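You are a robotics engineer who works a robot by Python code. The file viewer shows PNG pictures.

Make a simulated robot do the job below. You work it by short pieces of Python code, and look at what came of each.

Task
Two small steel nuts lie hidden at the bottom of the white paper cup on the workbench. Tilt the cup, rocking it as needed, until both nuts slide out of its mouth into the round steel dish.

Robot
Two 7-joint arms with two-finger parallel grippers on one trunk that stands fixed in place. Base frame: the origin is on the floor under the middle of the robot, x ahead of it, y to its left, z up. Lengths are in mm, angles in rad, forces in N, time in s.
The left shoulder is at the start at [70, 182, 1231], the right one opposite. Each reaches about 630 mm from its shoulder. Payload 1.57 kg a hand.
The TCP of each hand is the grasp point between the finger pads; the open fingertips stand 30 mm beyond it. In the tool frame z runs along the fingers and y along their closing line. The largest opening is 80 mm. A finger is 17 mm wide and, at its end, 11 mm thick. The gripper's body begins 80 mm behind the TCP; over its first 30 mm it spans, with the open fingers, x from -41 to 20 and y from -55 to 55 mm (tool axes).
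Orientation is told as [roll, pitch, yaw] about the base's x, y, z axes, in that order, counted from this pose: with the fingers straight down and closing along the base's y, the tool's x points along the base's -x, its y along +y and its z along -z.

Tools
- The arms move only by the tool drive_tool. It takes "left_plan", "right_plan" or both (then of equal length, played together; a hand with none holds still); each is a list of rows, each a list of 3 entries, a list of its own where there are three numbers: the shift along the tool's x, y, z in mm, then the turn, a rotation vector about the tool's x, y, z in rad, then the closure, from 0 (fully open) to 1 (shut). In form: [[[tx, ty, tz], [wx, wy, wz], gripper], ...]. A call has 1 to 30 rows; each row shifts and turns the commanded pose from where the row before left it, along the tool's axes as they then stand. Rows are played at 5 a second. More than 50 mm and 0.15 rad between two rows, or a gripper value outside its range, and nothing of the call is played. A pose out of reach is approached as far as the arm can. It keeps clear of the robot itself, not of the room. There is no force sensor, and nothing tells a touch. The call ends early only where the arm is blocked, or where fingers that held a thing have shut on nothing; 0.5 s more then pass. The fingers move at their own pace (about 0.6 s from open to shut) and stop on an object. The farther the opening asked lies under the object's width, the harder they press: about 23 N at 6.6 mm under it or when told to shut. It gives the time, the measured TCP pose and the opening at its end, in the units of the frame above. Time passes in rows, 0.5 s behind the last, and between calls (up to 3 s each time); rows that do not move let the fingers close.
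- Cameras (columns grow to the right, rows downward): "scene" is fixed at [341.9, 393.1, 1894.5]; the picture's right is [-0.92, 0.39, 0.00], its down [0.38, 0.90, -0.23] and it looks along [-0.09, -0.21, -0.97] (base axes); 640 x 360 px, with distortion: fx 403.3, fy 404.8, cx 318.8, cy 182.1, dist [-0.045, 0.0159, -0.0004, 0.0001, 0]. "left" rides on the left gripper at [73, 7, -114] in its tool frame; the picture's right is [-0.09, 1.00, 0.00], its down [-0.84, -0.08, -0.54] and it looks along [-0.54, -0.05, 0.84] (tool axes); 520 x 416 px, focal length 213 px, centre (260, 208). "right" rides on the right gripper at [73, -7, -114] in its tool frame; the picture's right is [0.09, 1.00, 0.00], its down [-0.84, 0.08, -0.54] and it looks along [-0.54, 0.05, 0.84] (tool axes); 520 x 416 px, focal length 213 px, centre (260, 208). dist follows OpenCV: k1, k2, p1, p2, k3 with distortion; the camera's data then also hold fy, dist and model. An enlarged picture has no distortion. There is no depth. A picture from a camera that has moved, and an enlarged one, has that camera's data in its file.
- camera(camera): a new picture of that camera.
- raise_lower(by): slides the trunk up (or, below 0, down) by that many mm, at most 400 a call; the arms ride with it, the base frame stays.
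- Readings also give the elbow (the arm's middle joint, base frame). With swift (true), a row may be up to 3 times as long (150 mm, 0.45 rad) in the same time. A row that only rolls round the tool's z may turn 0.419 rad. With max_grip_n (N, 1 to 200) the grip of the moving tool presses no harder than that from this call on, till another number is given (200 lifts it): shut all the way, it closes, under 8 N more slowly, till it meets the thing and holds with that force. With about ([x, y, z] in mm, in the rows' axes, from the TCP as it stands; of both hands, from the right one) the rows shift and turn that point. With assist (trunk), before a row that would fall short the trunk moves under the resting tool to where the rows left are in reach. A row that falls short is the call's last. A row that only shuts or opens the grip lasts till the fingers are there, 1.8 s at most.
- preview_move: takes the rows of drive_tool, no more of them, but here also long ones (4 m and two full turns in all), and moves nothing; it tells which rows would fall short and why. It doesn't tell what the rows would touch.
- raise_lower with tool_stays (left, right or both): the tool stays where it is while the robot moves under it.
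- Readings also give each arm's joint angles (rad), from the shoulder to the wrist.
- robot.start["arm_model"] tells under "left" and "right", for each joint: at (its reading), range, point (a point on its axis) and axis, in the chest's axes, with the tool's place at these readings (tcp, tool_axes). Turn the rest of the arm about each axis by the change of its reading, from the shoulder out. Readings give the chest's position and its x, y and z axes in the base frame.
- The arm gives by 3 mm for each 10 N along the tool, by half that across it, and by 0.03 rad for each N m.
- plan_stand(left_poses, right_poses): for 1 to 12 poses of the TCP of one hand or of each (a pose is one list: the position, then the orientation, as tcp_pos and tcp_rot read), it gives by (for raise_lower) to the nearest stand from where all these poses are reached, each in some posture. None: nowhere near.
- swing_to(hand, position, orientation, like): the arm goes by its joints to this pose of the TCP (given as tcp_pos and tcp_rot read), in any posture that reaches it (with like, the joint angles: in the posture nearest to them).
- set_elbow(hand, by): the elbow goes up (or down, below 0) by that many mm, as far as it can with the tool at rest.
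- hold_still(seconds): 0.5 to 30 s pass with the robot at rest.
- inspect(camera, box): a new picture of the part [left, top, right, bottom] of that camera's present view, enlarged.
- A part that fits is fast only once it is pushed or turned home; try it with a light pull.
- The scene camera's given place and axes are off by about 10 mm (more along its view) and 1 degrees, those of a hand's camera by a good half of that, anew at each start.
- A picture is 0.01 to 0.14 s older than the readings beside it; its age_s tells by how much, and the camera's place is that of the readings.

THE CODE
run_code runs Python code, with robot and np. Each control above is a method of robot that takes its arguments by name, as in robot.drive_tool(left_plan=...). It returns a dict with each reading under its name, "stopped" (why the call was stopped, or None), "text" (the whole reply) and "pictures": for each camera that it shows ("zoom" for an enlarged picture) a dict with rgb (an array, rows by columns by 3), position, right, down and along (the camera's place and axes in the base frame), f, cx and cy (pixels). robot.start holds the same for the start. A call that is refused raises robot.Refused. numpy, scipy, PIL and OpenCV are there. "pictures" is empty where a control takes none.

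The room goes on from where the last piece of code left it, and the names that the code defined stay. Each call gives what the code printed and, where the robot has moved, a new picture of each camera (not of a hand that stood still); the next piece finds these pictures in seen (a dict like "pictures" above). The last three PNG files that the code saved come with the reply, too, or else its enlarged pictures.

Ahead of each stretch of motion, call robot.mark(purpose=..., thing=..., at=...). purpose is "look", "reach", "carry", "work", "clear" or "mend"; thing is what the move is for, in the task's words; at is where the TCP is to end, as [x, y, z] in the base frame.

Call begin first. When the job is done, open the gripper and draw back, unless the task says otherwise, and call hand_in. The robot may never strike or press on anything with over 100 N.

Request:
begin()

```text
The code runs in /workdir/runs/start0.
t: 0.0
left_tcp_pos: [271.9, 314.8, 1202.8]
left_tcp_rot: [-0.001, 0.001, 0.004]
left_finger_gap: 80.1
left_joint angles: [0.089, 2.164, 0.284, 1.773, 2.239, -1.768, 0.335]
left_elbow: [81.4, 359.6, 1361.6]
right_tcp_pos: [228.7, 5.2, 1254.9]
right_tcp_rot: [-0.001, 0.0, 0.002]
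right_finger_gap: 79.9
right_joint angles: [2.19, 0.052, -1.107, 1.511, -0.911, 2.009, -1.379]
right_elbow: [241.6, -175.1, 1364.9]
trunk travel left (down, up): [-869.0, 71.0]
chest position: [1.4, 1.6, 1232.1]
chest axes: [[1.0, 0.0004, -0.0016], [-0.0004, 1.0, -0.0017], [0.0016, 0.0017, 1.0]]
at 0 s; pictures: scene, right, left
```

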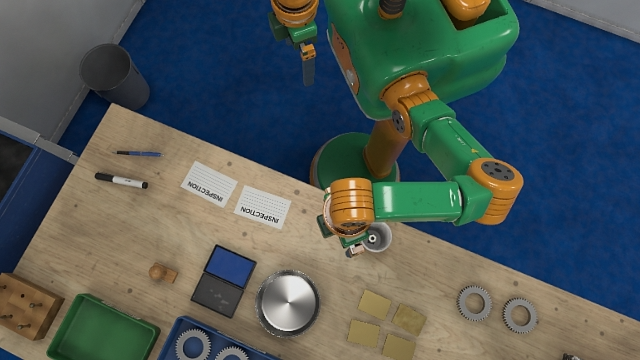

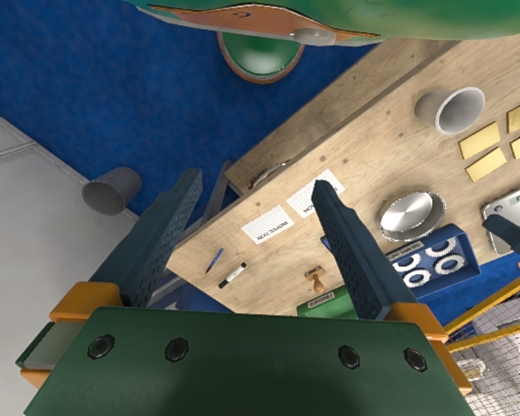

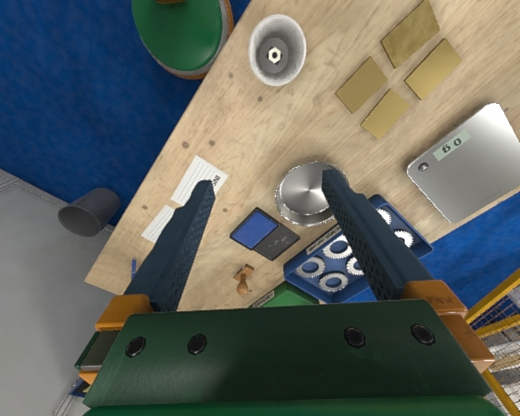

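```python
print(robot.start.keys())
for k,v in robot.start.items():
    if k not in ('pictures',): print(k, v)
for c,p in robot.start['pictures'].items():
    print(c,{k:(v if k!='rgb' else v.shape) for k,v in p.items()})
r1=robot.inspect(camera='scene',box=[240,190,420,345])
r2=robot.inspect(camera='left',box=[230,0,330,100])
r3=robot.inspect(camera='right',box=[400,65,500,155])
for r in (r1,r2,r3):
    print({k:(v if k!='rgb' else v.shape) for k,v in r['pictures']['zoom'].items()})
```

```text
dict_keys(['stopped', 'text', 't', 'left_tcp_pos', 'left_tcp_rot', 'left_finger_gap', 'left_joint angles', 'left_elbow', 'right_tcp_pos', 'right_tcp_rot', 'right_finger_gap', 'right_joint angles', 'right_elbow', 'trunk travel left (down, up)', 'chest position', 'chest axes', 'pictures', 'arm_model'])
stopped None
text t: 0.0
left_tcp_pos: [271.9, 314.8, 1202.8]
left_tcp_rot: [-0.001, 0.001, 0.004]
left_finger_gap: 80.1
left_joint angles: [0.089, 2.164, 0.284, 1.773, 2.239, -1.768, 0.335]
left_elbow: [81.4, 359.6, 1361.6]
right_tcp_pos: [228.7, 5.2, 1254.9]
right_tcp_rot: [-0.001, 0.0, 0.002]
right_finger_gap: 79.9
right_joint angles: [2.19, 0.052, -1.107, 1.511, -0.911, 2.009, -1.379]
right_elbow: [241.6, -175.1, 1364.9]
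trunk travel left (down, up): [-869.0, 71.0]
chest position: [1.4, 1.6, 1232.1]
chest axes: [[1.0, 0.0004, -0.0016], [-0.0004, 1.0, -0.0017], [0.0016, 0.0017, 1.0]]
t 0.0
left_tcp_pos [271.9, 314.8, 1202.8]
left_tcp_rot [-0.001, 0.001, 0.004]
left_finger_gap 80.1
left_joint angles [0.089, 2.164, 0.284, 1.773, 2.239, -1.768, 0.335]
left_elbow [81.4, 359.6, 1361.6]
right_tcp_pos [228.7, 5.2, 1254.9]
right_tcp_rot [-0.001, 0.0, 0.002]
right_finger_gap 79.9
right_joint angles [2.19, 0.052, -1.107, 1.511, -0.911, 2.009, -1.379]
right_elbow [241.6, -175.1, 1364.9]
trunk travel left (down, up) [-869.0, 71.0]
chest position [1.4, 1.6, 1232.1]
chest axes [[1.0, 0.0004, -0.0016], [-0.0004, 1.0, -0.0017], [0.0016, 0.0017, 1.0]]
arm_model {'left': {'at': [0.08866, 2.16368, 0.28397, 1.77343, 2.23943, -1.76854, 0.3351], 'range': [[-1.15192, 2.96706], [-0.40143, 2.56563], [-2.56563, 2.56563], [0.03491, 2.51327], [-2.86234, 2.86234], [-2.00713, 2.00713], [-3.00197, 3.00197]], 'point': [[68.0, 127.7, 0.1], [68.0, 179.9, 0.2], [64.7, 234.2, 36.8], [77.9, 357.3, 129.2], [140.8, 354.1, 155.7], [267.8, 310.1, 183.0], [268.0, 310.3, 128.0]], 'axis': [[0.0, -1.0, -0.0017], [0.9959, -0.0002, 0.0902], [0.0504, -0.8284, -0.5579], [0.3509, 0.5377, -0.7667], [-0.9261, 0.3206, -0.199], [-0.3264, -0.9452, -0.0037], [-0.0037, -0.0026, 1.0]], 'slides': [False, False, False, False, False, False, False], 'tcp': [268.5, 310.7, -27.0], 'tool_axes': [[-1.0, -0.0026, -0.0037], [-0.0026, 1.0, 0.0026], [0.0037, 0.0026, -1.0]]}, 'right': {'at': [2.19004, 0.05201, -1.10619, 1.51128, -0.91089, 2.0094, -1.37881], 'range': [[-1.15192, 2.96706], [-0.40143, 2.56563], [-2.56563, 2.56563], [0.03491, 2.51327], [-2.86234, 2.86234], [-2.00713, 2.00713], [-3.00197, 3.00197]], 'point': [[68.0, -131.9, -0.3], [68.0, -184.1,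 -0.4], [121.2, -187.6, 37.7], [240.4, -175.8, 135.3], [247.6, -120.9, 175.3], [223.8, 0.8, 233.8], [223.9, 0.9, 178.8]], 'axis': [[0.0, -1.0, -0.0017], [0.5818, 0.0014, -0.8133], [0.8122, -0.053, 0.5809], [-0.5391, -0.4487, 0.7128], [-0.1741, 0.8874, 0.4269], [-0.9815, -0.1913, -0.0026], [0.002, 0.003, -1.0]], 'slides': [False, False, False, False, False, False, False], 'tcp': [224.2, 1.4, 23.8], 'tool_axes': [[-1.0, -0.0005, -0.002], [-0.0005, 1.0, 0.003], [0.002, 0.003, -1.0]]}}
scene {'position': array([ 341.9,  393.1, 1894.5]), 'right': array([-0.9211,  0.3893,  0.    ]), 'down': array([ 0.379 ,  0.8965, -0.2293]), 'along': array([-0.0893, -0.2113, -0.9733]), 'f': 403.3, 'cx': 318.8, 'cy': 182.1, 'fy': 404.8, 'dist': array([-0.045 ,  0.0159, -0.0004,  0.0001,  0.    ]), 'model': 'radial', 'age_s': 0.098, 'rgb': (360, 640, 3)}
right {'position': array([ 156.2,   -2.1, 1370.1]), 'right': array([-0.0929,  0.9957, -0.0022]), 'down': array([0.8369, 0.0793, 0.5417]), 'along': array([ 0.5396,  0.0485, -0.8405]), 'f': 213.4, 'cx': 260.0, 'cy': 208.0, 'age_s': 0.033, 'rgb': (416, 520, 3)}
left {'position': array([ 198.6,  321.8, 1317.5]), 'right': array([ 0.0892,  0.996 , -0.002 ]), 'down': array([ 0.8369, -0.0739,  0.5425]), 'along': array([ 0.5401, -0.0501, -0.8401]), 'f': 213.4, 'cx': 260.0, 'cy': 208.0, 'age_s': 0.023, 'rgb': (416, 520, 3)}
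{'position': array([ 341.9,  393.1, 1894.5]), 'right': array([-0.9211,  0.3893,  0.    ]), 'down': array([ 0.379 ,  0.8965, -0.2293]), 'along': array([-0.0893, -0.2113, -0.9733]), 'f': 926.2, 'cx': 293.9, 'cy': -18.1, 'age_s': 0.098, 'rgb': (358, 640, 3)}
{'position': array([ 198.6,  321.8, 1317.5]), 'right': array([ 0.0892,  0.996 , -0.002 ]), 'down': array([ 0.8369, -0.0739,  0.5425]), 'along': array([ 0.5401, -0.0501, -0.8401]), 'f': 887.7, 'cx': 176.8, 'cy': 865.3, 'age_s': 0.023, 'rgb': (416, 520, 3)}
{'position': array([ 156.2,   -2.1, 1370.1]), 'right': array([-0.0929,  0.9957, -0.0022]), 'down': array([0.8369, 0.0793, 0.5417]), 'along': array([ 0.5396,  0.0485, -0.8405]), 'f': 986.3, 'cx': -618.2, 'cy': 661.0, 'age_s': 0.033, 'rgb': (416, 520, 3)}
at 0 s; pictures: 002_zoom.png, 003_zoom.png, 004_zoom.png
```

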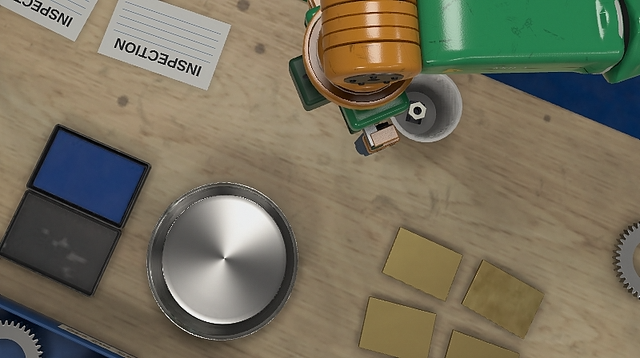

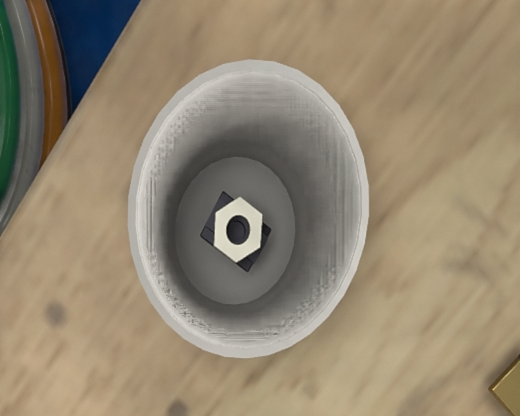

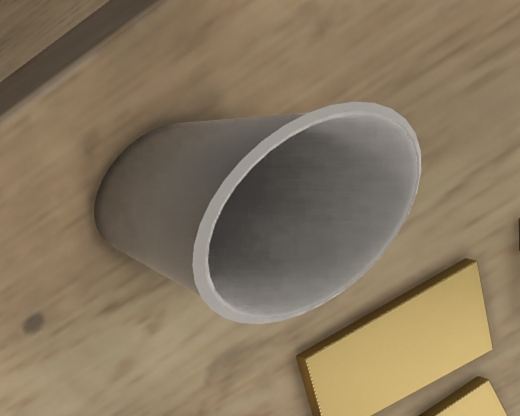

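```python
import cv2
from PIL import Image
from scipy.spatial.transform import Rotation as Rot
from scipy.optimize import least_squares
def ray(p,u,v):
    fx=p['f']; fy=p.get('fy',fx)
    x=(u-p['cx'])/fx; y=(v-p['cy'])/fy
    if p.get('dist') is not None:
        K=np.array([[fx,0,p['cx']],[0,fy,p['cy']],[0,0,1]])
        x,y=cv2.undistortPoints(np.array([[[u,v]]],float),K,np.array(p['dist']))[0,0]
    d=np.array(p['right'])*x+np.array(p['down'])*y+np.array(p['along'])
    return np.array(p['position'],float),d/np.linalg.norm(d)
def onz(p,u,v,z):
    o,d=ray(p,u,v); return o+d*(z-o[2])/d[2]
def proj(p,P):
    P=np.atleast_2d(P)-p['position']
    z=P@p['along']; x=P@p['right']/z; y=P@p['down']/z
    if p.get('dist') is not None:
        k1,k2,p1,p2,k3=p['dist']; r2=x*x+y*y; s=1+k1*r2+k2*r2*r2+k3*r2**3
        x,y=x*s+2*p1*x*y+p2*(r2+2*x*x), y*s+p1*(r2+2*y*y)+2*p2*x*y
    return np.c_[x*p['f']+p['cx'],y*p.get('fy',p['f'])+p['cy']]
def tri(*rs):
    A=np.zeros((3,3));b=np.zeros(3)
    for o,d in rs:
        M=np.eye(3)-np.outer(d,d);A+=M;b+=M@o
    P=np.linalg.solve(A,b)
    return P,[np.linalg.norm(np.cross(P-o,d)) for o,d in rs]
Z1,Z2,Z3=[r['pictures']['zoom'] for r in (r1,r2,r3)]
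print('rim',tri(ray(Z1,426,107),ray(Z2,249,208),ray(Z3,307,212)))
print('nut',tri(ray(Z1,417,111),ray(Z2,238,229)))
r4=robot.inspect(camera='left',box=[260,135,380,231])
r5=robot.inspect(camera='right',box=[360,170,460,250])
r6=robot.inspect(camera='right',box=[420,110,520,190])
Z4,Z5,Z6=[r['pictures']['zoom'] for r in (r4,r5,r6)]
```

```text
rim (array([181.53725839, 354.12297715, 958.19501786]), [np.float64(7.014236138772655), np.float64(8.475968489558415), np.float64(2.0757987019148127)])
nut (array([174.72455213, 353.42178637, 822.32281553]), [np.float64(3.593366605498687), np.float64(3.5933666054987037)])
at 0 s; pictures: 005_zoom.png, 006_zoom.png, 007_zoom.png
```

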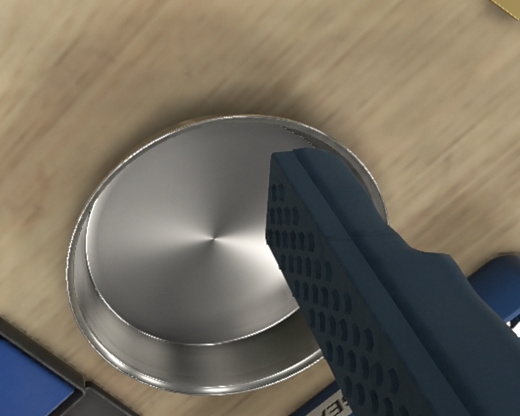

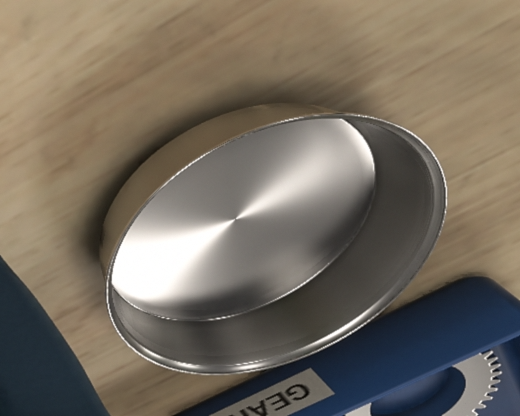

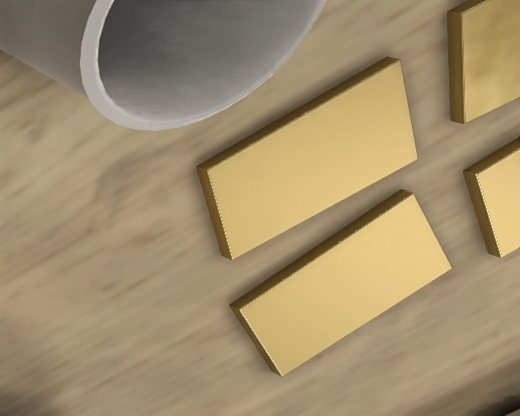

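```python
print('dish',tri(ray(Z1,224,259),ray(Z4,212,239),ray(Z5,236,218)))
print('dish LR',tri(ray(Z4,212,239),ray(Z5,236,218)))
r7=robot.inspect(camera='left',box=[320,0,480,150])
r8=robot.inspect(camera='scene',box=[330,270,450,360])
r9=robot.inspect(camera='left',box=[130,130,310,274])
Z7,Z8,Z9=[r['pictures']['zoom'] for r in (r7,r8,r9)]
```

```text
dish (array([434.3365345 , 414.64809445, 893.48051062]), [np.float64(5.507433335570701), np.float64(4.4969832362740965), np.float64(3.109625518901202)])
dish LR (array([431.93619722, 408.82335613, 899.91124877]), [np.float64(1.8288300379140283), np.float64(1.8288300379138986)])
at 0 s; pictures: 008_zoom.png, 009_zoom.png, 010_zoom.png
```

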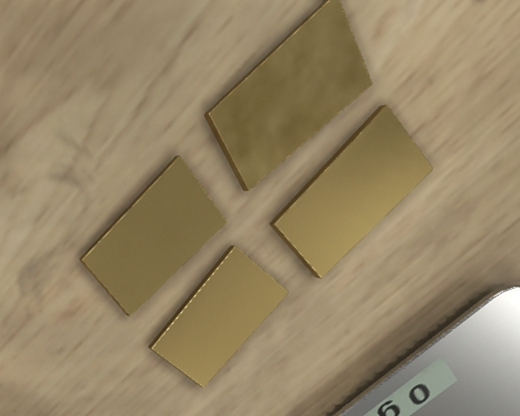

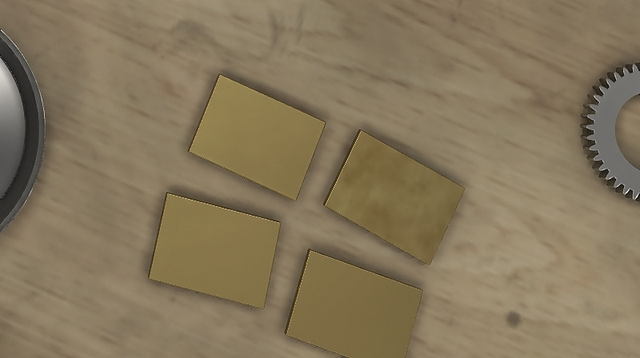

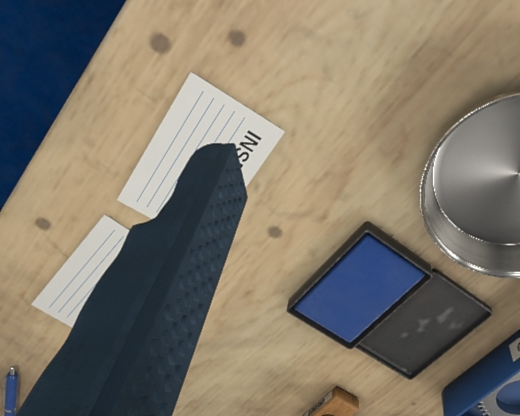

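```python
r10=robot.inspect(camera='right',box=[230,155,360,259])
r11=robot.inspect(camera='scene',box=[140,145,330,325])
r12=robot.inspect(camera='scene',box=[345,210,405,260])
Z10,Z11,Z12=[r['pictures']['zoom'] for r in (r10,r11,r12)]
```

```text
at 0 s; pictures: 011_zoom.png, 012_zoom.png, 013_zoom.png
```

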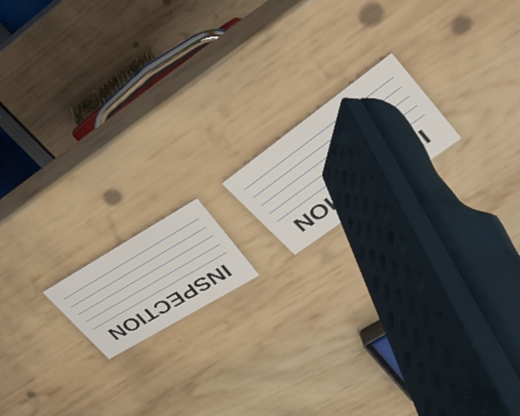

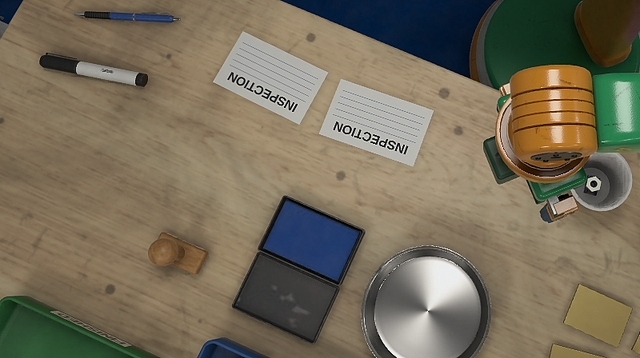

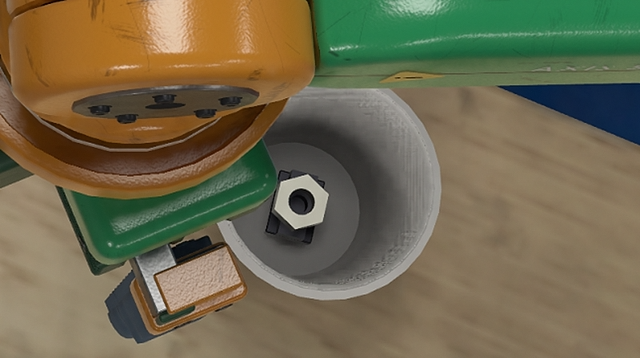

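```python
obs={ # name: (height class, [(cam, pic,u,v)])
'knot1':('t',[('s',Z11,443,92),('l',Z9,160,42),('r',Z10,371,14)]),
'knot2':('t',[('s',Z11,459,130.5),('l',Z9,236,38),('r',Z10,461,24)]),
'knot3':('t',[('s',Z11,311,37),('l',Z9,42.5,224),('r',Z10,112,197)]),
'knot4':('t',[('s',Z11,341,175),('l',Z9,274,232)]),
'c1':('t',[('s',Z11,433,111),('l',Z9,191,72),('r',Z10,391,53)]),
'c2':('t',[('s',Z11,413,166),('l',Z9,283.5,131),('r',Z10,461,138)]),
'c3':('t',[('s',Z11,341,79.5),('l',Z9,117.5,200),('r',Z10,222.5,184)]),
'c4':('t',[('s',Z11,319,133),('r',Z10,295,254)]),
'd1':('t',[('s',Z11,327.5,72.5),('l',Z9,105.5,215),('r',Z10,198,198.5)]),
'd2':('t',[('s',Z11,243,32),('l',Z9,31.5,304),('r',Z10,43,292)]),
'd3':('t',[('s',Z11,300,124),('r',Z10,259,275)]),
'd4':('t',[('s',Z11,213,82),('r',Z10,109,358.5)]),
'p1':('p',[('s',Z8,220,74),('l',Z7,83,260),('r',Z6,207,169)]),
'p2':('p',[('s',Z8,326,122.5),('l',Z7,179,156.5),('r',Z6,400,60.5)]),
'p3':('p',[('s',Z8,296,200),('l',Z7,226,221),('r',Z6,417,159)]),
'p4':('p',[('s',Z8,190,151),('l',Z7,129,316),('r',Z6,232,259)]),
'q1':('p',[('s',Z8,167,194),('l',Z7,152,349),('r',Z6,239,309)]),
'q2':('p',[('s',Z8,281,222),('l',Z7,235,246),('r',Z6,413,194)]),
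'q3':('p',[('s',Z8,264,309),('l',Z7,287,291),('r',Z6,451,268)]),
'q4':('p',[('s',Z8,149.5,278),('l',Z7,205,388),('r',Z6,282,376)]),
'dish':('d',[('s',Z1,224,259),('l',Z4,212,239),('r',Z5,236,218)]),
}
def corr(p,c):
    q=dict(p); R=Rot.from_rotvec(c[3:]).as_matrix()
    q['position']=np.array(p['position'])+c[:3]
    for k in ('right','down','along'): q[k]=R@np.array(p[k])
    return q
names=list(obs)
P0=np.array([tri(*[ray(p,u,v) for _,p,u,v in obs[n][1]])[0] for n in names])
print(np.round(P0))
sig={'s':(8,0.014),'l':(4,0.008),'r':(4,0.008)}
def res(x):
    C={k:x[6*i:6*i+6] for i,k in enumerate('slr')}
    H={'t':x[18],'p':x[18]+x[19],'d':x[18]+x[20]}
    out=[(x[19]-4)/2,(x[20]-2)/3]
    for k in 'slr': out+=list(C[k][:3]/sig[k][0])+list(C[k][3:]/sig[k][1])
    for i,n in enumerate(names):
        P=np.r_[x[21+2*i:23+2*i],H[obs[n][0]]]
        for c,p,u,v in obs[n][1]:
            out+=list((proj(corr(p,C[c]),P)[0]-[u,v])/1.0)
    return np.array(out)
x0=np.r_[np.zeros(18),890,4,2,P0[:,:2].ravel()]
s=least_squares(res,x0,x_scale='jac')
x=s.x; C={k:x[6*i:6*i+6] for i,k in enumerate('slr')}
np.set_printoptions(suppress=True,precision=4,linewidth=160)
print(C, x[18:21], np.sqrt(np.mean(s.fun[20:]**2)))
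cov=np.linalg.inv(s.jac.T@s.jac); print(np.sqrt(np.diag(cov))[:23])
print(dict(zip(names,np.round(x[21:].reshape(-1,2),1).tolist())))
ZT=x[18]
```

```text
[[314. 164. 881.]
 [315. 219. 881.]
 [448.  27. 889.]
 [469. 219. 896.]
 [336. 182. 883.]
 [386. 240. 886.]
 [432.  97. 889.]
 [485. 156. 884.]
 [444.  82. 889.]
 [527. -14. 893.]
 [503. 135. 886.]
 [587.  38. 890.]
 [249. 459. 881.]
 [199. 512. 881.]
 [236. 546. 881.]
 [285. 494. 882.]
 [308. 512. 882.]
 [250. 554. 882.]
 [280. 596. 882.]
 [338. 552. 884.]
 [434. 415. 893.]]
{'s': array([-1.4532, -0.7704,  5.0093, -0.0165,  0.0059,  0.0099]), 'l': array([ 1.0107, -1.9124,  1.3784, -0.0053,  0.007 , -0.0028]), 'r': array([-0.6472,  2.105 , -2.6308,  0.0038,  0.0076,  0.0008])} [899.4868   3.2356   9.2956] 0.5063644353888178
[6.4434 6.0972 6.3362 0.0064 0.007  0.0052 3.0722 3.23   2.9943 0.0038 0.0054 0.0051 3.0847 3.4104 2.8865 0.0033 0.0039 0.0051 6.3938 1.2182 1.1854 3.6108
 3.2193]
{'knot1': [305.8, 158.5], 'knot2': [307.0, 211.3], 'knot3': [440.3, 23.0], 'knot4': [464.6, 209.0], 'c1': [327.6, 175.5], 'c2': [377.5, 232.6], 'c3': [423.8, 91.7], 'c4': [473.1, 148.6], 'd1': [436.2, 77.6], 'd2': [520.8, -17.9], 'd3': [492.4, 127.8], 'd4': [577.5, 32.7], 'p1': [242.2, 443.6], 'p2': [194.4, 494.0], 'p3': [229.8, 527.6], 'p4': [277.7, 477.3], 'q1': [299.7, 494.8], 'q2': [243.5, 535.8], 'q3': [272.6, 575.3], 'q4': [328.8, 534.6], 'dish': [422.7, 402.6]}
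at 0 s; pictures: none, as the robot has not moved
```

```python
def circ(c,r,n=360):
    a=np.linspace(0,2*np.pi,n); return np.c_[c[0]+r*np.cos(a),c[1]+r*np.sin(a),np.full(n,c[2])]
def fitc(data,x0,fixz=None):
    def f(x):
        z=x[2] if fixz is None else fixz
        o=[]
        for p,pts in data:
            for u,v in pts:
                P=onz(p,u,v,z); o.append(np.hypot(*(P[:2]-x[:2]))-x[3])
        return o
    s=least_squares(f,x0); return s.x, np.round(s.fun,1)
cZ2,cZ3,cZ12=corr(Z2,C['l']),corr(Z3,C['r']),corr(Z12,C['s'])
rimL=[(250,60),(128,215),(369,200),(240,358),(160,110),(340,110),(335,305),(160,315)]
rimR=[(355,102),(421,165),(193,270),(250,323),(300,116),(380,256),(225,180)]
rimS=[(441,195),(330,299),(400,273),(250,272),(415,115)]
print(fitc([(cZ2,rimL),(cZ3,rimR),(cZ12,rimS)],[180,350,980,37]))
print('foot',fitc([(cZ3,[(95,210),(105,175),(130,143),(160,127),(103,238)])],[180,350,899,27],fixz=ZT))
print('floor',fitc([(cZ2,[(176,230),(295,228),(238,157),(232,304)])],[180,350,899,27],fixz=ZT+5))
cZ1,cZ4,cZ5=corr(Z1,C['s']),corr(Z4,C['l']),corr(Z5,C['r'])
print('dish',fitc([(cZ1,[(147,261),(298,261),(222,182),(222,341)]),(cZ4,[(67,275),(250,114),(215,394),(387,220)]),(cZ5,[(106,300),(447,200),(330,113),(210,374)])],[422,400,930,80]))
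print('dishfloor',fitc([(cZ1,[(162,259),(286,259),(224,195),(224,324)])],[422,400,930,80],fixz=ZT+9))
S0=corr(robot.start['pictures']['scene'],C['s'])
print('edge',[onz(S0,u,v,ZT) for u,v in [(113,102),(310,184),(420,230),(639,323)]])
print('gear',[onz(S0,u,v,ZT) for u,v in [(474,302),(520,315)]])
for n,Z in (('a',Z2),('b',Z3)):
    Image.fromarray(Z['rgb']).resize((1040,832),Image.LANCZOS).save(n+'.png')
```

```text
(array([180.1301, 340.7872, 978.4367,  37.1537]), array([-0.1, -0.3,  0.5,  0.4,  0.1, -0.1,  0. ,  0. , -0.1,  0. ,  0.1, -0.1,  0.2, -0.2, -0.2,  0.4, -0.4, -0.3,  0. , -0. ]))
foot (array([179.6391, 339.3007, 898.0638,  25.0434]), array([-0.2, -0.1,  0.4, -0.2,  0.1]))
floor (array([179.8945, 340.7973, 899.    ,  22.7052]), array([-0.1, -0.1,  0.1,  0.1]))
dish (array([422.6634, 402.895 , 938.4837,  75.1896]), array([-0.2,  0.1,  0.7,  0.6, -0.6,  0.1, -0.6, -0.6,  0.3,  0.2, -0.3,  0.5]))
dishfloor (array([423.1392, 402.498 , 930.    ,  63.5494]), array([ 0.1,  0.1, -0.1, -0.1]))
edge [array([ 678.8601, -264.7419,  899.4868]), array([267.2831, 152.9056, 899.4868]), array([ 58.0679, 366.2585, 899.4868]), array([-335.1468,  772.4436,  899.4868])]
gear [array([ 12.5525, 572.3914, 899.4868]), array([-76.2179, 642.3958, 899.4868])]
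at 0 s; pictures: a.png, b.png
```

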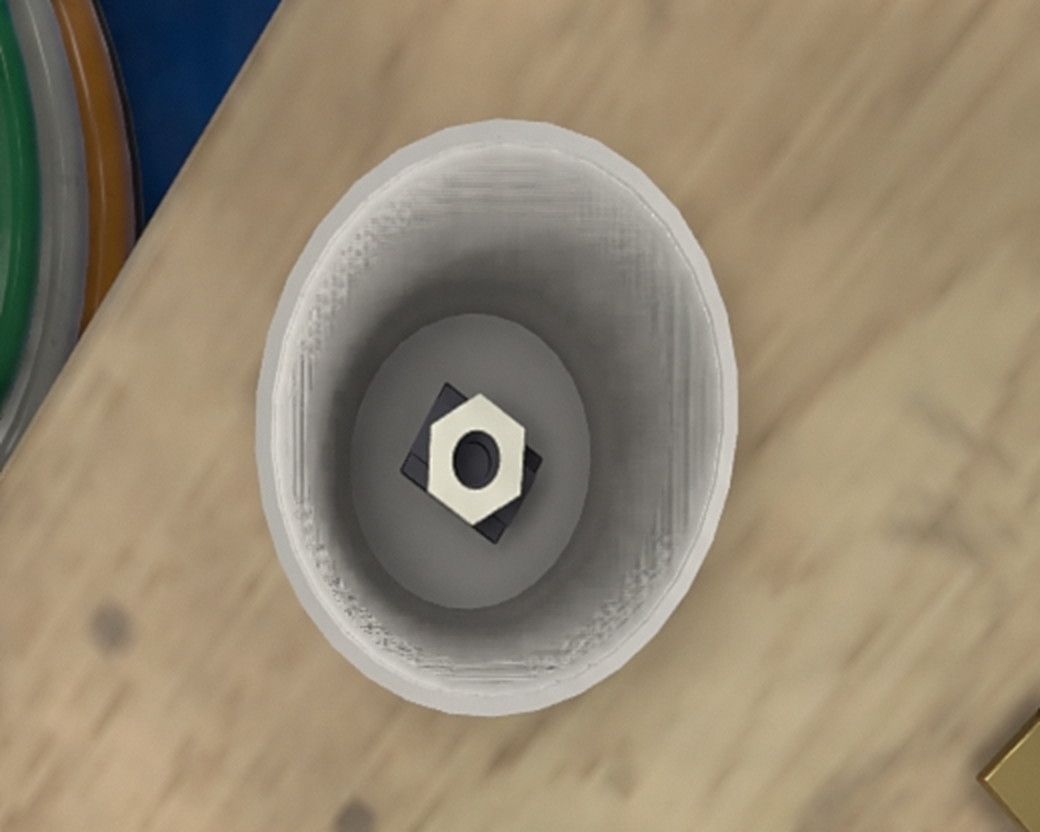

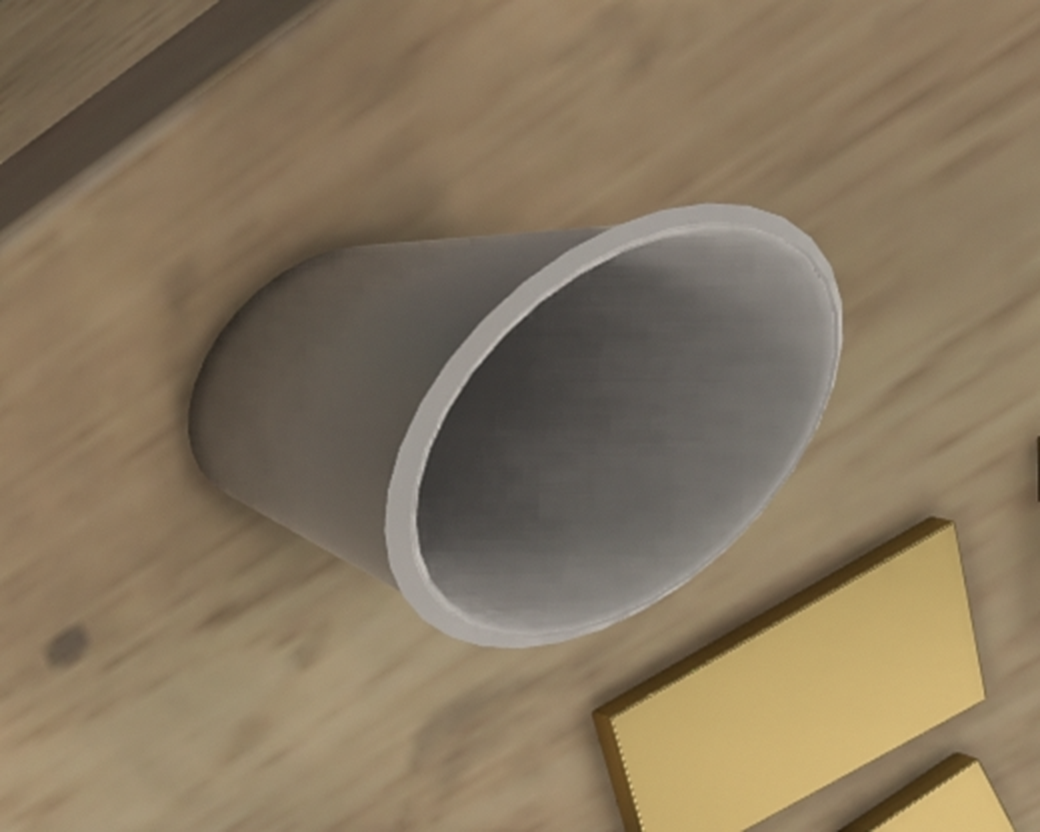

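```python
M=robot.start['arm_model']['left']
q0=np.array(M['at']); rng=np.array(M['range']); PT=np.array(M['point']); AX=np.array(M['axis']); AX/=np.linalg.norm(AX,axis=1)[:,None]
CH=np.array(robot.start['chest position']); CA=np.array(robot.start['chest axes']).T
R00=np.diag([-1.,1,-1])
def rpy2R(r): return Rot.from_euler('xyz',r).as_matrix()@R00
def R2rpy(R): return Rot.from_matrix(R@R00.T).as_euler('xyz')
def fk(q,dz=0,full=False):
    R=np.eye(3);t=np.zeros(3);pts=[]
    for i in range(7):
        pts.append(R@PT[i]+t)
        Ri=Rot.from_rotvec(AX[i]*(q[i]-q0[i])).as_matrix()
        t=R@(PT[i]-Ri@PT[i])+t; R=R@Ri
    p=CA@(R@np.array(M['tcp'])+t)+CH+[0,0,dz]; Rt=CA@R@np.array(M['tool_axes']).T
    if full: return p,Rt,np.array(pts)@CA.T+CH+[0,0,dz]
    return p,Rt
print(fk(q0,full=True))
def ik(p,R,qs,dz=0,w=0.5):
    def f(q):
        pp,RR=fk(q,dz); return np.r_[pp-p,200*Rot.from_matrix(RR@R.T).as_rotvec(),w*(q-qs)]
    s=least_squares(f,np.clip(qs,rng[:,0]+.03,rng[:,1]-.03),bounds=(rng[:,0]+.02,rng[:,1]-.02),max_nfev=60)
    return s.x,np.linalg.norm(s.fun[:6])
def Rg(yaw,al,up=True):
    yaw,al=np.radians([yaw,al])
    z=np.array([np.cos(yaw)*np.cos(al),np.sin(yaw)*np.cos(al),-np.sin(al)])
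    x=np.array([np.cos(yaw)*np.sin(al),np.sin(yaw)*np.sin(al),np.cos(al)])*(1 if up else -1)
    return np.c_[x,np.cross(z,x),z]
CUP=np.array([180,340.5,945.])
rs=np.random.RandomState(0)
for up,al in ((True,20),(False,35)):
  for yaw in (-150,-120,-90,-60,-30,0,30,60,120,150,180):
    sol=[]
    for k in range(6):
        qs=q0 if k==0 else rs.uniform(rng[:,0],rng[:,1])*0.7
        q,e=ik(CUP,Rg(yaw,al,up),qs)
        if e<1: sol.append((k,np.round(q,2),np.round(fk(q,full=True)[2][3])))
    print(up,yaw)
    for s_ in sol[:4]: print('   ',*s_)
```

```text
(array([ 269.7325,  312.3615, 1204.1422]), array([[-1.    , -0.003 ,  0.0021],
       [-0.003 ,  1.    ,  0.0009],
       [-0.0021,  0.0009, -1.    ]]), array([[  69.3491,  129.3274, 1231.8741],
       [  69.3284,  181.5275, 1231.8854],
       [  66.0652,  235.8884, 1268.3983],
       [  79.3638,  359.1508, 1360.5679],
       [ 142.3075,  356.021 , 1386.9727],
       [ 269.3688,  312.1182, 1414.1444],
       [ 269.4807,  312.2248, 1359.1437]]))
True -150
True -120
True -90
True -60
    0 [-0.84  1.06  0.25  0.95  2.7  -1.63  0.76] [   8.  375. 1148.]
    1 [-0.66  0.83  0.62  0.95  2.23 -1.8   0.98] [  -0.  352. 1112.]
    2 [-0.47  0.69  0.9   0.95  1.86 -1.99  1.08] [  10.  334. 1085.]
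    3 [-0.81  1.02  0.32  0.95 -0.53  1.65 -2.33] [   5.  371. 1142.]
True -30
    0 [-1.13  0.55  0.7   1.48  2.59 -1.19  1.02] [ -85.  309. 1141.]
    3 [-0.35  0.15  1.5   1.48  1.56 -1.99  1.45] [  -1.  237. 1032.]
    4 [-1.13  0.55  0.7   1.48 -0.56  1.19 -2.12] [ -85.  309. 1141.]
True 0
    0 [-1.13  0.03  0.77  1.9   2.38 -0.76  1.22] [-121.  204. 1125.]
    1 [-1.13  1.47 -0.77  1.9  -1.63 -1.53 -0.4 ] [  43.  397. 1202.]
    2 [-0.48 -0.3   1.46  1.9   1.67 -1.47  1.59] [ -29.  139. 1040.]
    3 [-1.13  0.03  0.77  1.9   2.38 -0.76  1.22] [-121.  204. 1125.]
True 30
    0 [-0.67  1.27 -1.12  2.2  -1.23 -1.76 -0.72] [  25.  384. 1160.]
    2 [-1.1  -0.38  0.6   2.2   2.28 -0.26  1.17] [-107.  112. 1121.]
    3 [-1.13 -0.33  0.55  2.2  -0.65  0.22 -2.16] [-113.  121. 1125.]
    4 [-0.26  1.3  -1.59  2.2  -1.16 -1.88 -0.67] [  48.  386. 1154.]
True 60
    0 [-0.58  0.87 -0.83  2.28 -1.   -1.99 -1.06] [  -2.  337. 1095.]
    1 [-0.58  0.87 -0.83  2.28 -1.   -1.99 -1.06] [  -2.  337. 1095.]
    2 [-1.   -0.38  0.15  2.28  1.64  0.63  1.65] [ -90.  103. 1103.]
    3 [-1.    0.18 -0.16  2.28  1.8   1.22  1.76] [-100.  216. 1096.]
True 120
    2 [-0.02 -0.38  0.3   1.77 -1.58 -1.75 -1.57] [  86.  106. 1026.]
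    3 [-0.07 -0.16  0.09  1.77  1.74  1.99  1.59] [  77.  148. 1015.]
    4 [-0.07 -0.16  0.09  1.77 -1.4  -1.99 -1.55] [  77.  148. 1015.]
    5 [-0.02 -0.38  0.3   1.77 -1.58 -1.75 -1.57] [  86.  106. 1026.]
True 150
    1 [ 1.23  0.74 -2.1   1.32  1.64 -1.99  0.13] [ 230.  314. 1162.]
    3 [ 0.6  -0.38  1.02  1.32  1.26  1.79  1.83] [ 198.  118. 1065.]
True 180
    0 [ 1.2   0.69 -2.24  0.74  2.04 -1.99 -0.07] [ 231.  308. 1153.]
    2 [0.96 0.04 1.58 0.74 1.1  1.99 2.26] [ 248.  214. 1108.]
    3 [0.96 0.04 1.58 0.74 1.1  1.99 2.26] [ 248.  214. 1108.]
    5 [0.96 0.04 1.58 0.74 1.1  1.99 2.26] [ 248.  214. 1108.]
False -150
    0 [ 0.88  1.12 -1.35  0.95  1.86 -1.99 -2.83] [ 160.  369. 1163.]
    1 [ 1.09  0.22  1.73  0.95 -1.86 -1.99  2.35] [ 253.  251. 1133.]
    3 [ 1.09  0.22  1.73  0.96  1.28  1.99 -0.79] [ 253.  251. 1133.]
False -120
    0 [ 0.36  1.2  -0.65  0.85  1.94 -1.99 -2.61] [ 118.  380. 1151.]
    3 [ 0.36  1.2  -0.65  0.85  1.94 -1.99 -2.61] [ 118.  380. 1151.]
    4 [ 1.03  1.27 -1.84  0.85 -0.71  1.78  0.38] [ 139.  384. 1184.]
    5 [ 1.2   0.55  2.12  0.85 -1.94 -1.99  2.71] [ 229.  312. 1156.]
False -90
    0 [-0.58  1.27  0.12  1.04  2.31 -1.7  -2.37] [  54.  391. 1169.]
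    1 [ 0.16  1.52 -1.11  1.04  2.78 -1.54 -2.61] [  84.  399. 1203.]
    2 [ 0.13  1.52 -1.08  1.04 -0.36  1.54  0.53] [  84.  399. 1203.]
    3 [ 1.21  0.71  2.25  1.04  1.34  1.99 -0.27] [ 208.  338. 1165.]
False -60
    0 [ 2.1   2.27 -2.37  1.4   2.24 -1.45 -2.  ] [ -34.  358. 1153.]
    1 [-0.49  0.55  1.09  1.4   1.6  -1.99 -1.81] [  -4.  312. 1071.]
    2 [-1.06  0.88  0.76  1.4  -0.88  1.44  1.13] [ -34.  360. 1156.]
    4 [-0.53  0.57  1.06  1.4   1.66 -1.94 -1.81] [ -10.  315. 1077.]
False -30
    0 [-0.56  1.82 -1.32  1.79  1.18  1.25 -0.14] [  92.  398. 1257.]
    3 [-0.77  0.23  1.17  1.79  1.74 -1.53 -1.51] [ -69.  250. 1076.]
    4 [-0.82  0.25  1.13  1.79  1.78 -1.46 -1.52] [ -76.  255. 1085.]
    5 [ 0.97  2.   -2.36  1.79  0.59  0.84  0.24] [  -2.  387. 1262.]
False 0
    0 [-0.79  1.76 -1.19  2.16 -1.43 -1.42  2.73] [  90.  400. 1241.]
    1 [-0.17 -0.27  1.74  2.16 -1.92  1.83  1.81] [  30.  144. 1019.]
    5 [-1.13 -0.01  0.91  2.16  1.74 -0.77 -1.24] [-123.  198. 1127.]
False 30
    0 [-0.99  1.53 -0.79  2.45 -0.97 -1.62  2.46] [  57.  399. 1205.]
    1 [ 0.14  1.54 -1.94  2.45  2.18  1.65 -0.65] [  65.  399. 1204.]
    2 [-1.13 -0.31  0.65  2.45  0.75 -0.43 -0.34] [-115.  127. 1126.]
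    3 [-1.13 -0.31  0.65  2.45  0.75 -0.43 -0.34] [-115.  127. 1126.]
False 60
False 120
    1 [-0.08 -0.18  0.18  2.04 -1.22 -1.99  1.41] [  75.  146. 1015.]
    2 [-0.02 -0.38  0.33  2.04  1.78  1.78 -1.79] [  86.  107. 1026.]
    5 [-0.02 -0.38  0.33  2.04 -1.36 -1.78  1.35] [  86.  107. 1026.]
False 150
    1 [ 1.14  1.02 -1.76  1.66  1.46 -1.99 -2.93] [ 189.  356. 1172.]
    2 [ 0.49 -0.38  0.84  1.66  1.55  1.84 -1.56] [ 181.  116. 1055.]
    3 [ 0.43 -0.32  0.74  1.66 -1.52 -1.93  1.58] [ 173.  126. 1046.]
    5 [ 0.39 -0.28  0.67  1.66 -1.46 -1.99  1.59] [ 167.  134. 1041.]
False 180
    1 [ 0.82 -0.12  1.22  1.27 -1.67 -1.99  1.93] [ 235.  176. 1087.]
    2 [ 0.82 -0.12  1.22  1.27  1.47  1.99 -1.21] [ 235.  176. 1087.]
    3 [ 0.82 -0.12  1.22  1.27 -1.67 -1.99  1.93] [ 235.  176. 1087.]
    4 [ 1.04  1.06 -1.58  1.27  1.67 -1.99 -2.91] [ 178.  361. 1168.]
at 0 s; pictures: none, as the robot has not moved
```

```python
import time
from scipy.optimize import minimize
KX=[np.array([[0,-a[2],a[1]],[a[2],0,-a[0]],[-a[1],a[0],0]]) for a in AX]; KX2=[k@k for k in KX]
TA=np.array(M['tool_axes']).T; TP=np.array(M['tcp']); I3=np.eye(3)
def fk(q,dz=0,full=False):
    R=CA;t=CH+[0,0,dz];pts=[]
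    d=q-q0; S=np.sin(d); Cc=1-np.cos(d)
    for i in range(7):
        pi=R@PT[i]+t; pts.append(pi)
        R=R@(I3+S[i]*KX[i]+Cc[i]*KX2[i]); t=pi-R@PT[i]
    if full: return R@TP+t,R@TA,np.array(pts)
    return R@TP+t,R@TA
DISH=np.array([423,403.])
def lipof(p,R,a_t,h=34,r=37):
    a=R@a_t; d=np.array([0,0,-1.])+a[2]*a; d/=np.linalg.norm(d)
    return p+h*a+r*d,a
def resid(x,ret=False):
    dz=x[21]*300; Q=x[:21].reshape(3,7); o=[]
    p,R,pts=fk(Q[0],dz,True)
    a_t=R[2]; al=np.degrees(np.arcsin(np.clip(-R[2,2],-1,1)))
    o+=list(p-CUP)+[200*R[2,1],3*max(0,15-al),3*max(0,al-38)]
    info=[al,np.degrees(np.arctan2(R[1,2],R[0,2])),np.sign(R[2,0])]
    def clear(p,R,pts):
        cam=p+R@[85,7,-114]
        return [max(0,1010-pts[3,2]),max(0,990-pts[5,2]),max(0,950-cam[2]),max(0,240-pts[3,1]),max(0,260-pts[5,1])]
    o+=clear(p,R,pts)
    hd=[]
    for q,th in zip(Q[1:],(85,132)):
        p,R,pts=fk(q,dz,True); lip,a=lipof(p,R,a_t); h=a[:2]/np.linalg.norm(a[:2]); hd.append(h)
        o+=list(lip-np.r_[DISH-15*h,945])+[3*(np.degrees(np.arccos(np.clip(a[2],-1,1)))-th)]
        o+=clear(p-[0,0,30],R,pts-[0,0,20])
        info+=[np.degrees(np.arctan2(h[1],h[0])),np.degrees(np.arcsin(np.clip(-R[2,2],-1,1))),np.degrees(np.arctan2(R[1,2],R[0,2]))]
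    o+=list(10*(hd[0]-hd[1]))
    o+=list(100*np.maximum(0,rng[:,0]+.25-Q).ravel())+list(100*np.maximum(0,Q-rng[:,1]+.25).ravel())
    o+=[max(0,-200-dz),max(0,dz-40)]
    e=np.linalg.norm(o)
    W=np.array([1.3,1.3,1,1,.8,.8,.6])
    o+=list(2*W*(Q[0]-q0))+list(2.5*W*(Q[1]-Q[0]))+list(4*W*(Q[2]-Q[1]))+[dz/100]
    if ret: return e,np.linalg.norm(o),np.round(info),dz,np.round(Q,2)
    return np.array(o)
t0=time.time(); out=[]
for k in range(40):
    qs=q0+rs.randn(7)*(0.5 if k<10 else 1.2); qs=np.clip(qs,rng[:,0]+.2,rng[:,1]-.2)
    xs=np.r_[qs,qs+rs.randn(7)*.5,qs,-.3]; xs[14:21]=xs[7:14]
    s=least_squares(resid,xs,max_nfev=150); out.append(resid(s.x,True))
    if time.time()-t0>50: break
out.sort(key=lambda r:r[1])
print(len(out))
for o in out[:16]: print(*o[:4]); print(o[4])
```

```text
40
2.9987759791924535 7.981999434505891 [ 38. -95.  -1. 121.   8.  -7. 136.   4. -17.] 8.659223763095447
[[-0.46  1.21  0.14  1.07  2.11 -1.75 -2.34]
 [-0.18  0.68  0.16  1.38  2.45 -0.38 -0.23]
 [-0.04  0.79  0.18  0.98  2.61 -0.87  0.75]]
2.9993114263104625 7.981999536892459 [ 38. -95.  -1. 121.   8.  -7. 136.   4. -17.] 8.575669356975617
[[-0.46  1.21  0.14  1.07  2.11 -1.75 -2.34]
 [-0.18  0.68  0.16  1.38  2.45 -0.38 -0.23]
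 [-0.04  0.79  0.18  0.98  2.61 -0.87  0.75]]
1.4012855226529675 8.13042838825792 [  38.  -73.   -1. -103.   37.   32. -108.    6.   49.] -190.53514703275533
[[ 1.29  2.16 -1.34  1.6   2.61 -1.76 -1.74]
 [ 1.49  1.52 -1.19  1.8   0.95 -1.23 -1.18]
 [ 1.37  1.36 -1.48  2.17  0.01 -1.66 -1.13]]
1.4361091637719354 8.142958944901974 [  38.  -74.   -1. -104.   36.   31. -110.    5.   47.] -187.4213697559094
[[ 1.27  2.15 -1.35  1.59  2.61 -1.76 -1.77]
 [ 1.4   1.54 -1.13  1.81  0.95 -1.18 -1.17]
 [ 1.27  1.39 -1.39  2.18 -0.02 -1.61 -1.12]]
1.482919190640595 8.15990058452869 [  38.  -74.   -1. -106.   36.   29. -111.    5.   45.] -187.81870275101002
[[ 1.27  2.15 -1.35  1.59  2.61 -1.76 -1.76]
 [ 1.35  1.56 -1.09  1.82  0.96 -1.14 -1.17]
 [ 1.21  1.42 -1.34  2.2  -0.03 -1.55 -1.11]]
1.5523887067399038 8.192625519027667 [  38.  -74.   -1. -107.   34.   27. -113.    5.   42.] -189.65643403107396
[[ 1.28  2.16 -1.34  1.6   2.61 -1.76 -1.75]
 [ 1.28  1.59 -1.04  1.83  0.97 -1.07 -1.17]
 [ 1.12  1.47 -1.26  2.22 -0.04 -1.47 -1.09]]
1.4902437847676986 8.298220376647606 [ 15. -48.   1. -88.  52.  20. -96.  30.  59.] -109.08358965649538
[[-0.9   0.57  1.2   1.53  2.33 -1.76  1.52]
 [-0.83  1.61  0.9   1.59  1.32 -1.03  1.84]
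 [-0.9   2.11  0.6   1.94  0.73 -1.48  2.38]]
1.3158574511140892 8.499494361022466 [ 16. -61.   1. 130.  58.  17. 136.  27. -14.] -17.504844973880118
[[-0.77  1.02  0.34  0.9   2.61 -1.76  0.83]
 [-0.9   2.24  0.24  1.62  1.35 -0.44 -0.14]
 [-0.78  1.89 -0.19  1.49  1.22  0.58  0.14]]
1.333998119270127 8.825063505715233 [  16.  -58.    1.  -93.   51.   16. -100.   30.   61.] -154.08985783268693
[[ 1.91  2.32 -1.9   1.49  2.62 -1.76  1.42]
 [ 2.04  1.5  -1.79  1.51  1.39 -1.18  1.66]
 [ 1.98  1.16 -1.97  1.91  0.68 -1.7   1.99]]
5.2225732616347464 9.214502437823663 [  15.  -50.    1. -111.   31.   -7. -136.   27.   11.] 38.39532915647446
[[-0.49  0.87  0.11  0.56  2.61 -1.76  0.68]
 [ 0.2   1.14 -0.47  0.94  2.61 -0.5  -0.  ]
 [ 0.09  1.38 -0.75  1.63  2.61  0.39 -0.66]]
5.222435288360015 9.21450248306135 [  15.  -50.    1. -111.   31.   -7. -136.   27.   11.] 38.38414076055113
[[-0.49  0.87  0.11  0.56  2.61 -1.76  0.68]
 [ 0.2   1.14 -0.47  0.94  2.61 -0.5  -0.  ]
 [ 0.09  1.38 -0.75  1.63  2.61  0.39 -0.66]]
2.755812094032091 9.242617942164319 [  38.  -45.   -1. -111.   25.   19. -125.    4.   29.] -112.07071717072095
[[-0.91  0.55  1.43  1.91  2.02 -1.76 -1.23]
 [-0.83  1.38  0.71  1.86  0.53 -0.59 -0.81]
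 [-0.9   1.61  0.33  2.1  -0.45 -1.15 -0.61]]
2.7561075960969315 9.242617970893207 [  38.  -45.   -1. -111.   25.   19. -125.    4.   29.] -112.0706201379535
[[-0.91  0.55  1.43  1.91  2.02 -1.76 -1.23]
 [-0.83  1.38  0.72  1.86  0.53 -0.59 -0.81]
 [-0.9   1.61  0.33  2.1  -0.45 -1.15 -0.61]]
5.656272383720853 11.034796852558847 [ 14. -58.   1. -73.  79.  74. -73.  35. 108.] -15.060584696844948
[[-0.75  0.97  0.36  0.89  2.61 -1.76  0.83]
 [ 1.01  0.81 -0.35  0.83  0.58 -1.7   1.53]
 [ 1.19  0.35 -0.88  0.44  0.01 -1.76  1.84]]
3.345595711582786 11.408304899458622 [ 15.   7.   1. 108.  28.   3. 125.  25. -18.] 40.0298793061816
[[-0.9   1.13 -0.79  1.66  1.44  1.42  2.75]
 [-0.08  1.19 -0.49  1.69 -0.36 -0.34  0.08]
 [-0.    1.23 -0.45  1.19 -0.13  0.5   0.76]]
2.2556474232028174 12.936832377331166 [ 38. -60.  -1. 127.   8.  -1. 138.   4. -16.] -169.53674176453475
[[ 1.34  2.32 -1.48  1.75  2.61 -1.54 -1.69]
 [ 1.24  1.74 -1.53  2.02  2.61  0.3   0.51]
 [ 1.12  1.79 -1.46  1.64  0.58  0.5  -2.6 ]]
at 0 s; pictures: none, as the robot has not moved
```

```python
def rows_from(p,R,poses,g):
    rows=[]
    for i,(p2,R2) in enumerate(poses):
        gi=g[i] if hasattr(g,'__len__') else g
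        rows.append([(R.T@(np.array(p2)-p)).tolist(),Rot.from_matrix(R.T@R2).as_rotvec().tolist(),float(gi)]); p,R=np.array(p2),R2
    return rows
ps=np.array(robot.start['left_tcp_pos']); Rs=rpy2R(robot.start['left_tcp_rot'])
def Rz(d): return Rot.from_euler('z',d,degrees=True).as_matrix()
def tilt(hd,th):
    hd=np.radians(hd); return Rot.from_rotvec(np.radians(th)*np.array([-np.sin(hd),np.cos(hd),0])).as_matrix()
def pourpose(RG,spin,hd,th,lip,h=36,r=37):
    T=tilt(hd,th); hv=np.array([np.cos(np.radians(hd)),np.sin(np.radians(hd)),0])
    return np.array(lip)-T@(r*hv+[0,0,h]), T@Rz(spin)@RG
RG=Rg(-55,18,True); D=np.array([0,0,130.])
lip=np.r_[DISH+[0,15],945]
poses=[(CUP-80*RG[:,2]+[0,0,20],RG),(CUP,RG),(CUP+[0,0,60],RG),pourpose(RG,45,-95,40,lip+[0,0,40]),pourpose(RG,55,-95,85,lip),pourpose(RG,65,-95,132,lip)]
r=robot.preview_move(left_plan=rows_from(ps,Rs,[(p+D,R) for p,R in poses],0))
print(r)
```

```text
{'stopped': None, 'text': 'every row is in reach', 'every row is in reach': '', 'pictures': {}}
at 0 s; pictures: scene
```

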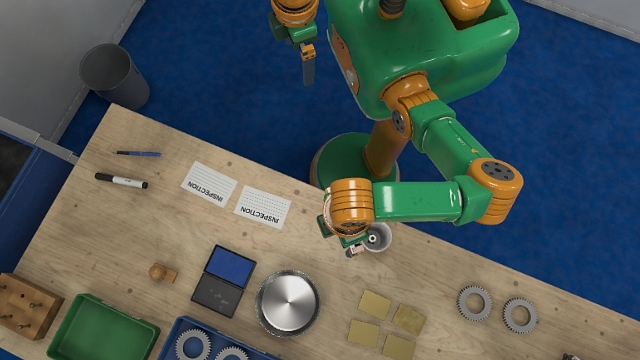

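```python
from scipy.spatial.transform import Slerp
def interp(A,B,n):
    sl=Slerp([0,1],Rot.from_matrix([A[1],B[1]]))
    return [(A[0]+(B[0]-A[0])*t,sl(t).as_matrix()) for t in np.arange(1,n+1)/n]
def cand(yaw,al,up,hd,sp,thmax=135):
    RG=Rg(yaw,al,up); hv=np.array([np.cos(np.radians(hd)),np.sin(np.radians(hd))]); lip=np.r_[DISH-20*hv,945]
    pre=(CUP-80*RG[:,2]+[0,0,10],RG)
    f=[(CUP,RG),(CUP+[0,0,50],RG),pourpose(RG,sp[0],hd,35,lip+[0,0,70]),pourpose(RG,sp[1],hd,85,lip)]
    return [pre]+f+[pourpose(RG,sp[2],hd,thmax,lip-[0,0,10])]+f[::-1]+[pre]
for up,al,yaws,hd,spf in ((True,18,(-65,-55,-45,-35),-95,lambda y:(-10-y,0-y,10-y)),(False,40,(-85,-75,-65,-55),-105,lambda y:(-50-y,-50-y,-55-y))):
  for yaw in yaws:
    for D in (0,70,130,190):
        poses=cand(yaw,al,up,hd,spf(yaw))
        try: t=robot.preview_move(left_plan=rows_from(ps,Rs,[(p+[0,0,D],R) for p,R in poses],0))['text']
        except robot.Refused as e: t='REF '+str(e)
        print(up,yaw,D,t[:260].replace('\n',' | '))
```

```text
True -65 0 left hand would fall short: row 1, 2, 3, 4, 5, 6, 7, 8, 11 (row 1: joint 3, 5 at its end (1 is at the shoulder); short by 53.0 mm and 0.436 rad; no clear posture reaches the last pose from here; it does with the tool turned by [0.471, 0.227, 0.0] rad about the
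True -65 70 left hand would fall short: row 1, 5, 6, 7, 8, 11 (row 1: joint 5, 6 at its end (1 is at the shoulder); short by 34.0 mm and 0.349 rad; no clear posture reaches the last pose from here; it does with the tool turned by [0.244, 0.105, 0.0] rad about the base axe
True -65 130 left hand would fall short: row 1, 11 (row 1: joint 5, 6 at its end (1 is at the shoulder); short by 47.0 mm and 0.593 rad; no clear posture reaches the last pose from here; it does with the tool turned by [0.035, -0.07, 0.244] rad about the base axes; with as
True -65 190 left hand would fall short: row 1, 2, 11 (row 1: joint 5, 6 at its end (1 is at the shoulder); short by 65.0 mm and 0.908 rad; no clear posture reaches the last pose from here; it does with the tool turned by [0.035, -0.07, 0.244] rad about the base axes; with
True -55 0 left hand would fall short: row 1, 4, 5, 6, 7, 8, 11 (row 1: joint 3, 5 at its end (1 is at the shoulder); short by 37.0 mm and 0.314 rad; the last pose is in reach with the trunk moved by -150.0 mm; with assist the robot looks for a place from which the rows 
True -55 70 left hand would fall short: row 5, 6, 7, 8 (row 5: joint 3, 5 at its end (1 is at the shoulder); short by 23.0 mm and 0.646 rad; another posture of the arm reaches the last pose; with assist the robot looks for a place from which the rows are in reach)
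True -55 130 every row is in reach
True -55 190 left hand would fall short: row 1, 11 (row 1: joint 5, 6 at its end (1 is at the shoulder); short by 48.0 mm and 0.698 rad; the last pose is in reach with the trunk moved by 50.0 mm; with assist the robot looks for a place from which the rows are in reach)
True -45 0 left hand would fall short: row 4, 5, 6, 7, 8 (row 4: joint 1, 3 at its end (1 is at the shoulder); short by 6.0 mm and 0.017 rad; another posture of the arm reaches the last pose; with assist the robot looks for a place from which the rows are in reach)
True -45 70 left hand would fall short: row 5, 6, 7, 8 (row 5: joint 3, 5 at its end (1 is at the shoulder); short by 23.0 mm and 0.646 rad; another posture of the arm reaches the last pose; with assist the robot looks for a place from which the rows are in reach)
True -45 130 every row is in reach
True -45 190 every row is in reach
True -35 0 left hand would fall short: row 4, 5, 6, 7, 8 (row 4: joint 1, 3 at its end (1 is at the shoulder); short by 9.0 mm and 0.017 rad; another posture of the arm reaches the last pose; with assist the robot looks for a place from which the rows are in reach)
True -35 70 left hand would fall short: row 5, 6, 7, 8 (row 5: joint 3, 5 at its end (1 is at the shoulder); short by 23.0 mm and 0.646 rad; another posture of the arm reaches the last pose; with assist the robot looks for a place from which the rows are in reach)
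True -35 130 left hand would fall short: row 1, 2, 3, 9, 11 (row 1: joint 2, 5 at its end (1 is at the shoulder); short by 4.0 mm and 0.052 rad; another posture of the arm reaches the last pose; with assist the robot looks for a place from which the rows are in reach)
True -35 190 left hand would fall short: row 2, 10, 11 (row 2: joint 2, 6 at its end (1 is at the shoulder); short by 70.0 mm and 0.0 rad; another posture of the arm reaches the last pose; with assist the robot looks for a place from which the rows are in reach)
False -85 0 every row is in reach
False -85 70 every row is in reach
False -85 130 every row is in reach
False -85 190 left hand would fall short: row 1, 11 (row 1: joint 5, 6 at its end (1 is at the shoulder); short by 15.0 mm and 0.192 rad; the last pose is in reach with the trunk moved by 50.0 mm; with assist the robot looks for a place from which the rows are in reach)
False -75 0 every row is in reach
False -75 70 every row is in reach
False -75 130 every row is in reach
False -75 190 left hand would fall short: row 1, 11 (row 1: joint 5, 6 at its end (1 is at the shoulder); short by 7.0 mm and 0.07 rad; the last pose is in reach with the trunk moved by 50.0 mm; with assist the robot looks for a place from which the rows are in reach)
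False -65 0 every row is in reach
False -65 70 every row is in reach
False -65 130 every row is in reach
False -65 190 left hand would fall short: row 4 (row 4: the arm is stretched; short by 5.0 mm and 0.017 rad; another posture of the arm reaches the last pose; with assist the robot looks for a place from which the rows are in reach)
False -55 0 every row is in reach
False -55 70 every row is in reach
False -55 130 every row is in reach
False -55 190 left hand would fall short: row 4 (row 4: the arm is stretched; short by 5.0 mm and 0.017 rad; another posture of the arm reaches the last pose; with assist the robot looks for a place from which the rows are in reach)
at 0 s; pictures: scene
```

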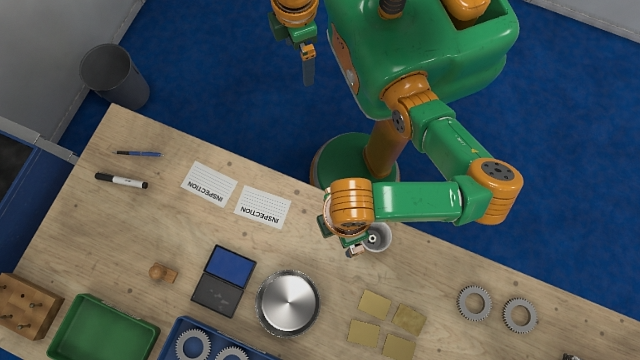

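```python
ra=robot.inspect(camera='scene',box=[240,0,400,95])
rb=robot.inspect(camera='right',box=[370,180,520,310])
rc=robot.inspect(camera='left',box=[270,150,470,310])
Za,Zb,Zc=[r['pictures']['zoom'] for r in (ra,rb,rc)]
cZa=corr(Za,C['s'])
print(proj(cZa,np.array([[156.2,-2.1,1370.1],[228.7,45.2,1225],[228.7,-34.8,1225],[228.7,56,1225]])))
print(proj(cZ12,np.array([[271.9,354.8,1172.8],[271.9,365.8,1172.8]])))
```

```text
[[366.2367 -22.8332]
 [258.925  305.873 ]
 [200.2822 173.451 ]
 [267.0632 324.25  ]]
[[116.3786 282.3103]
 [133.9109 323.6788]]
at 0 s; pictures: 049_zoom.png, 050_zoom.png, 051_zoom.png
```

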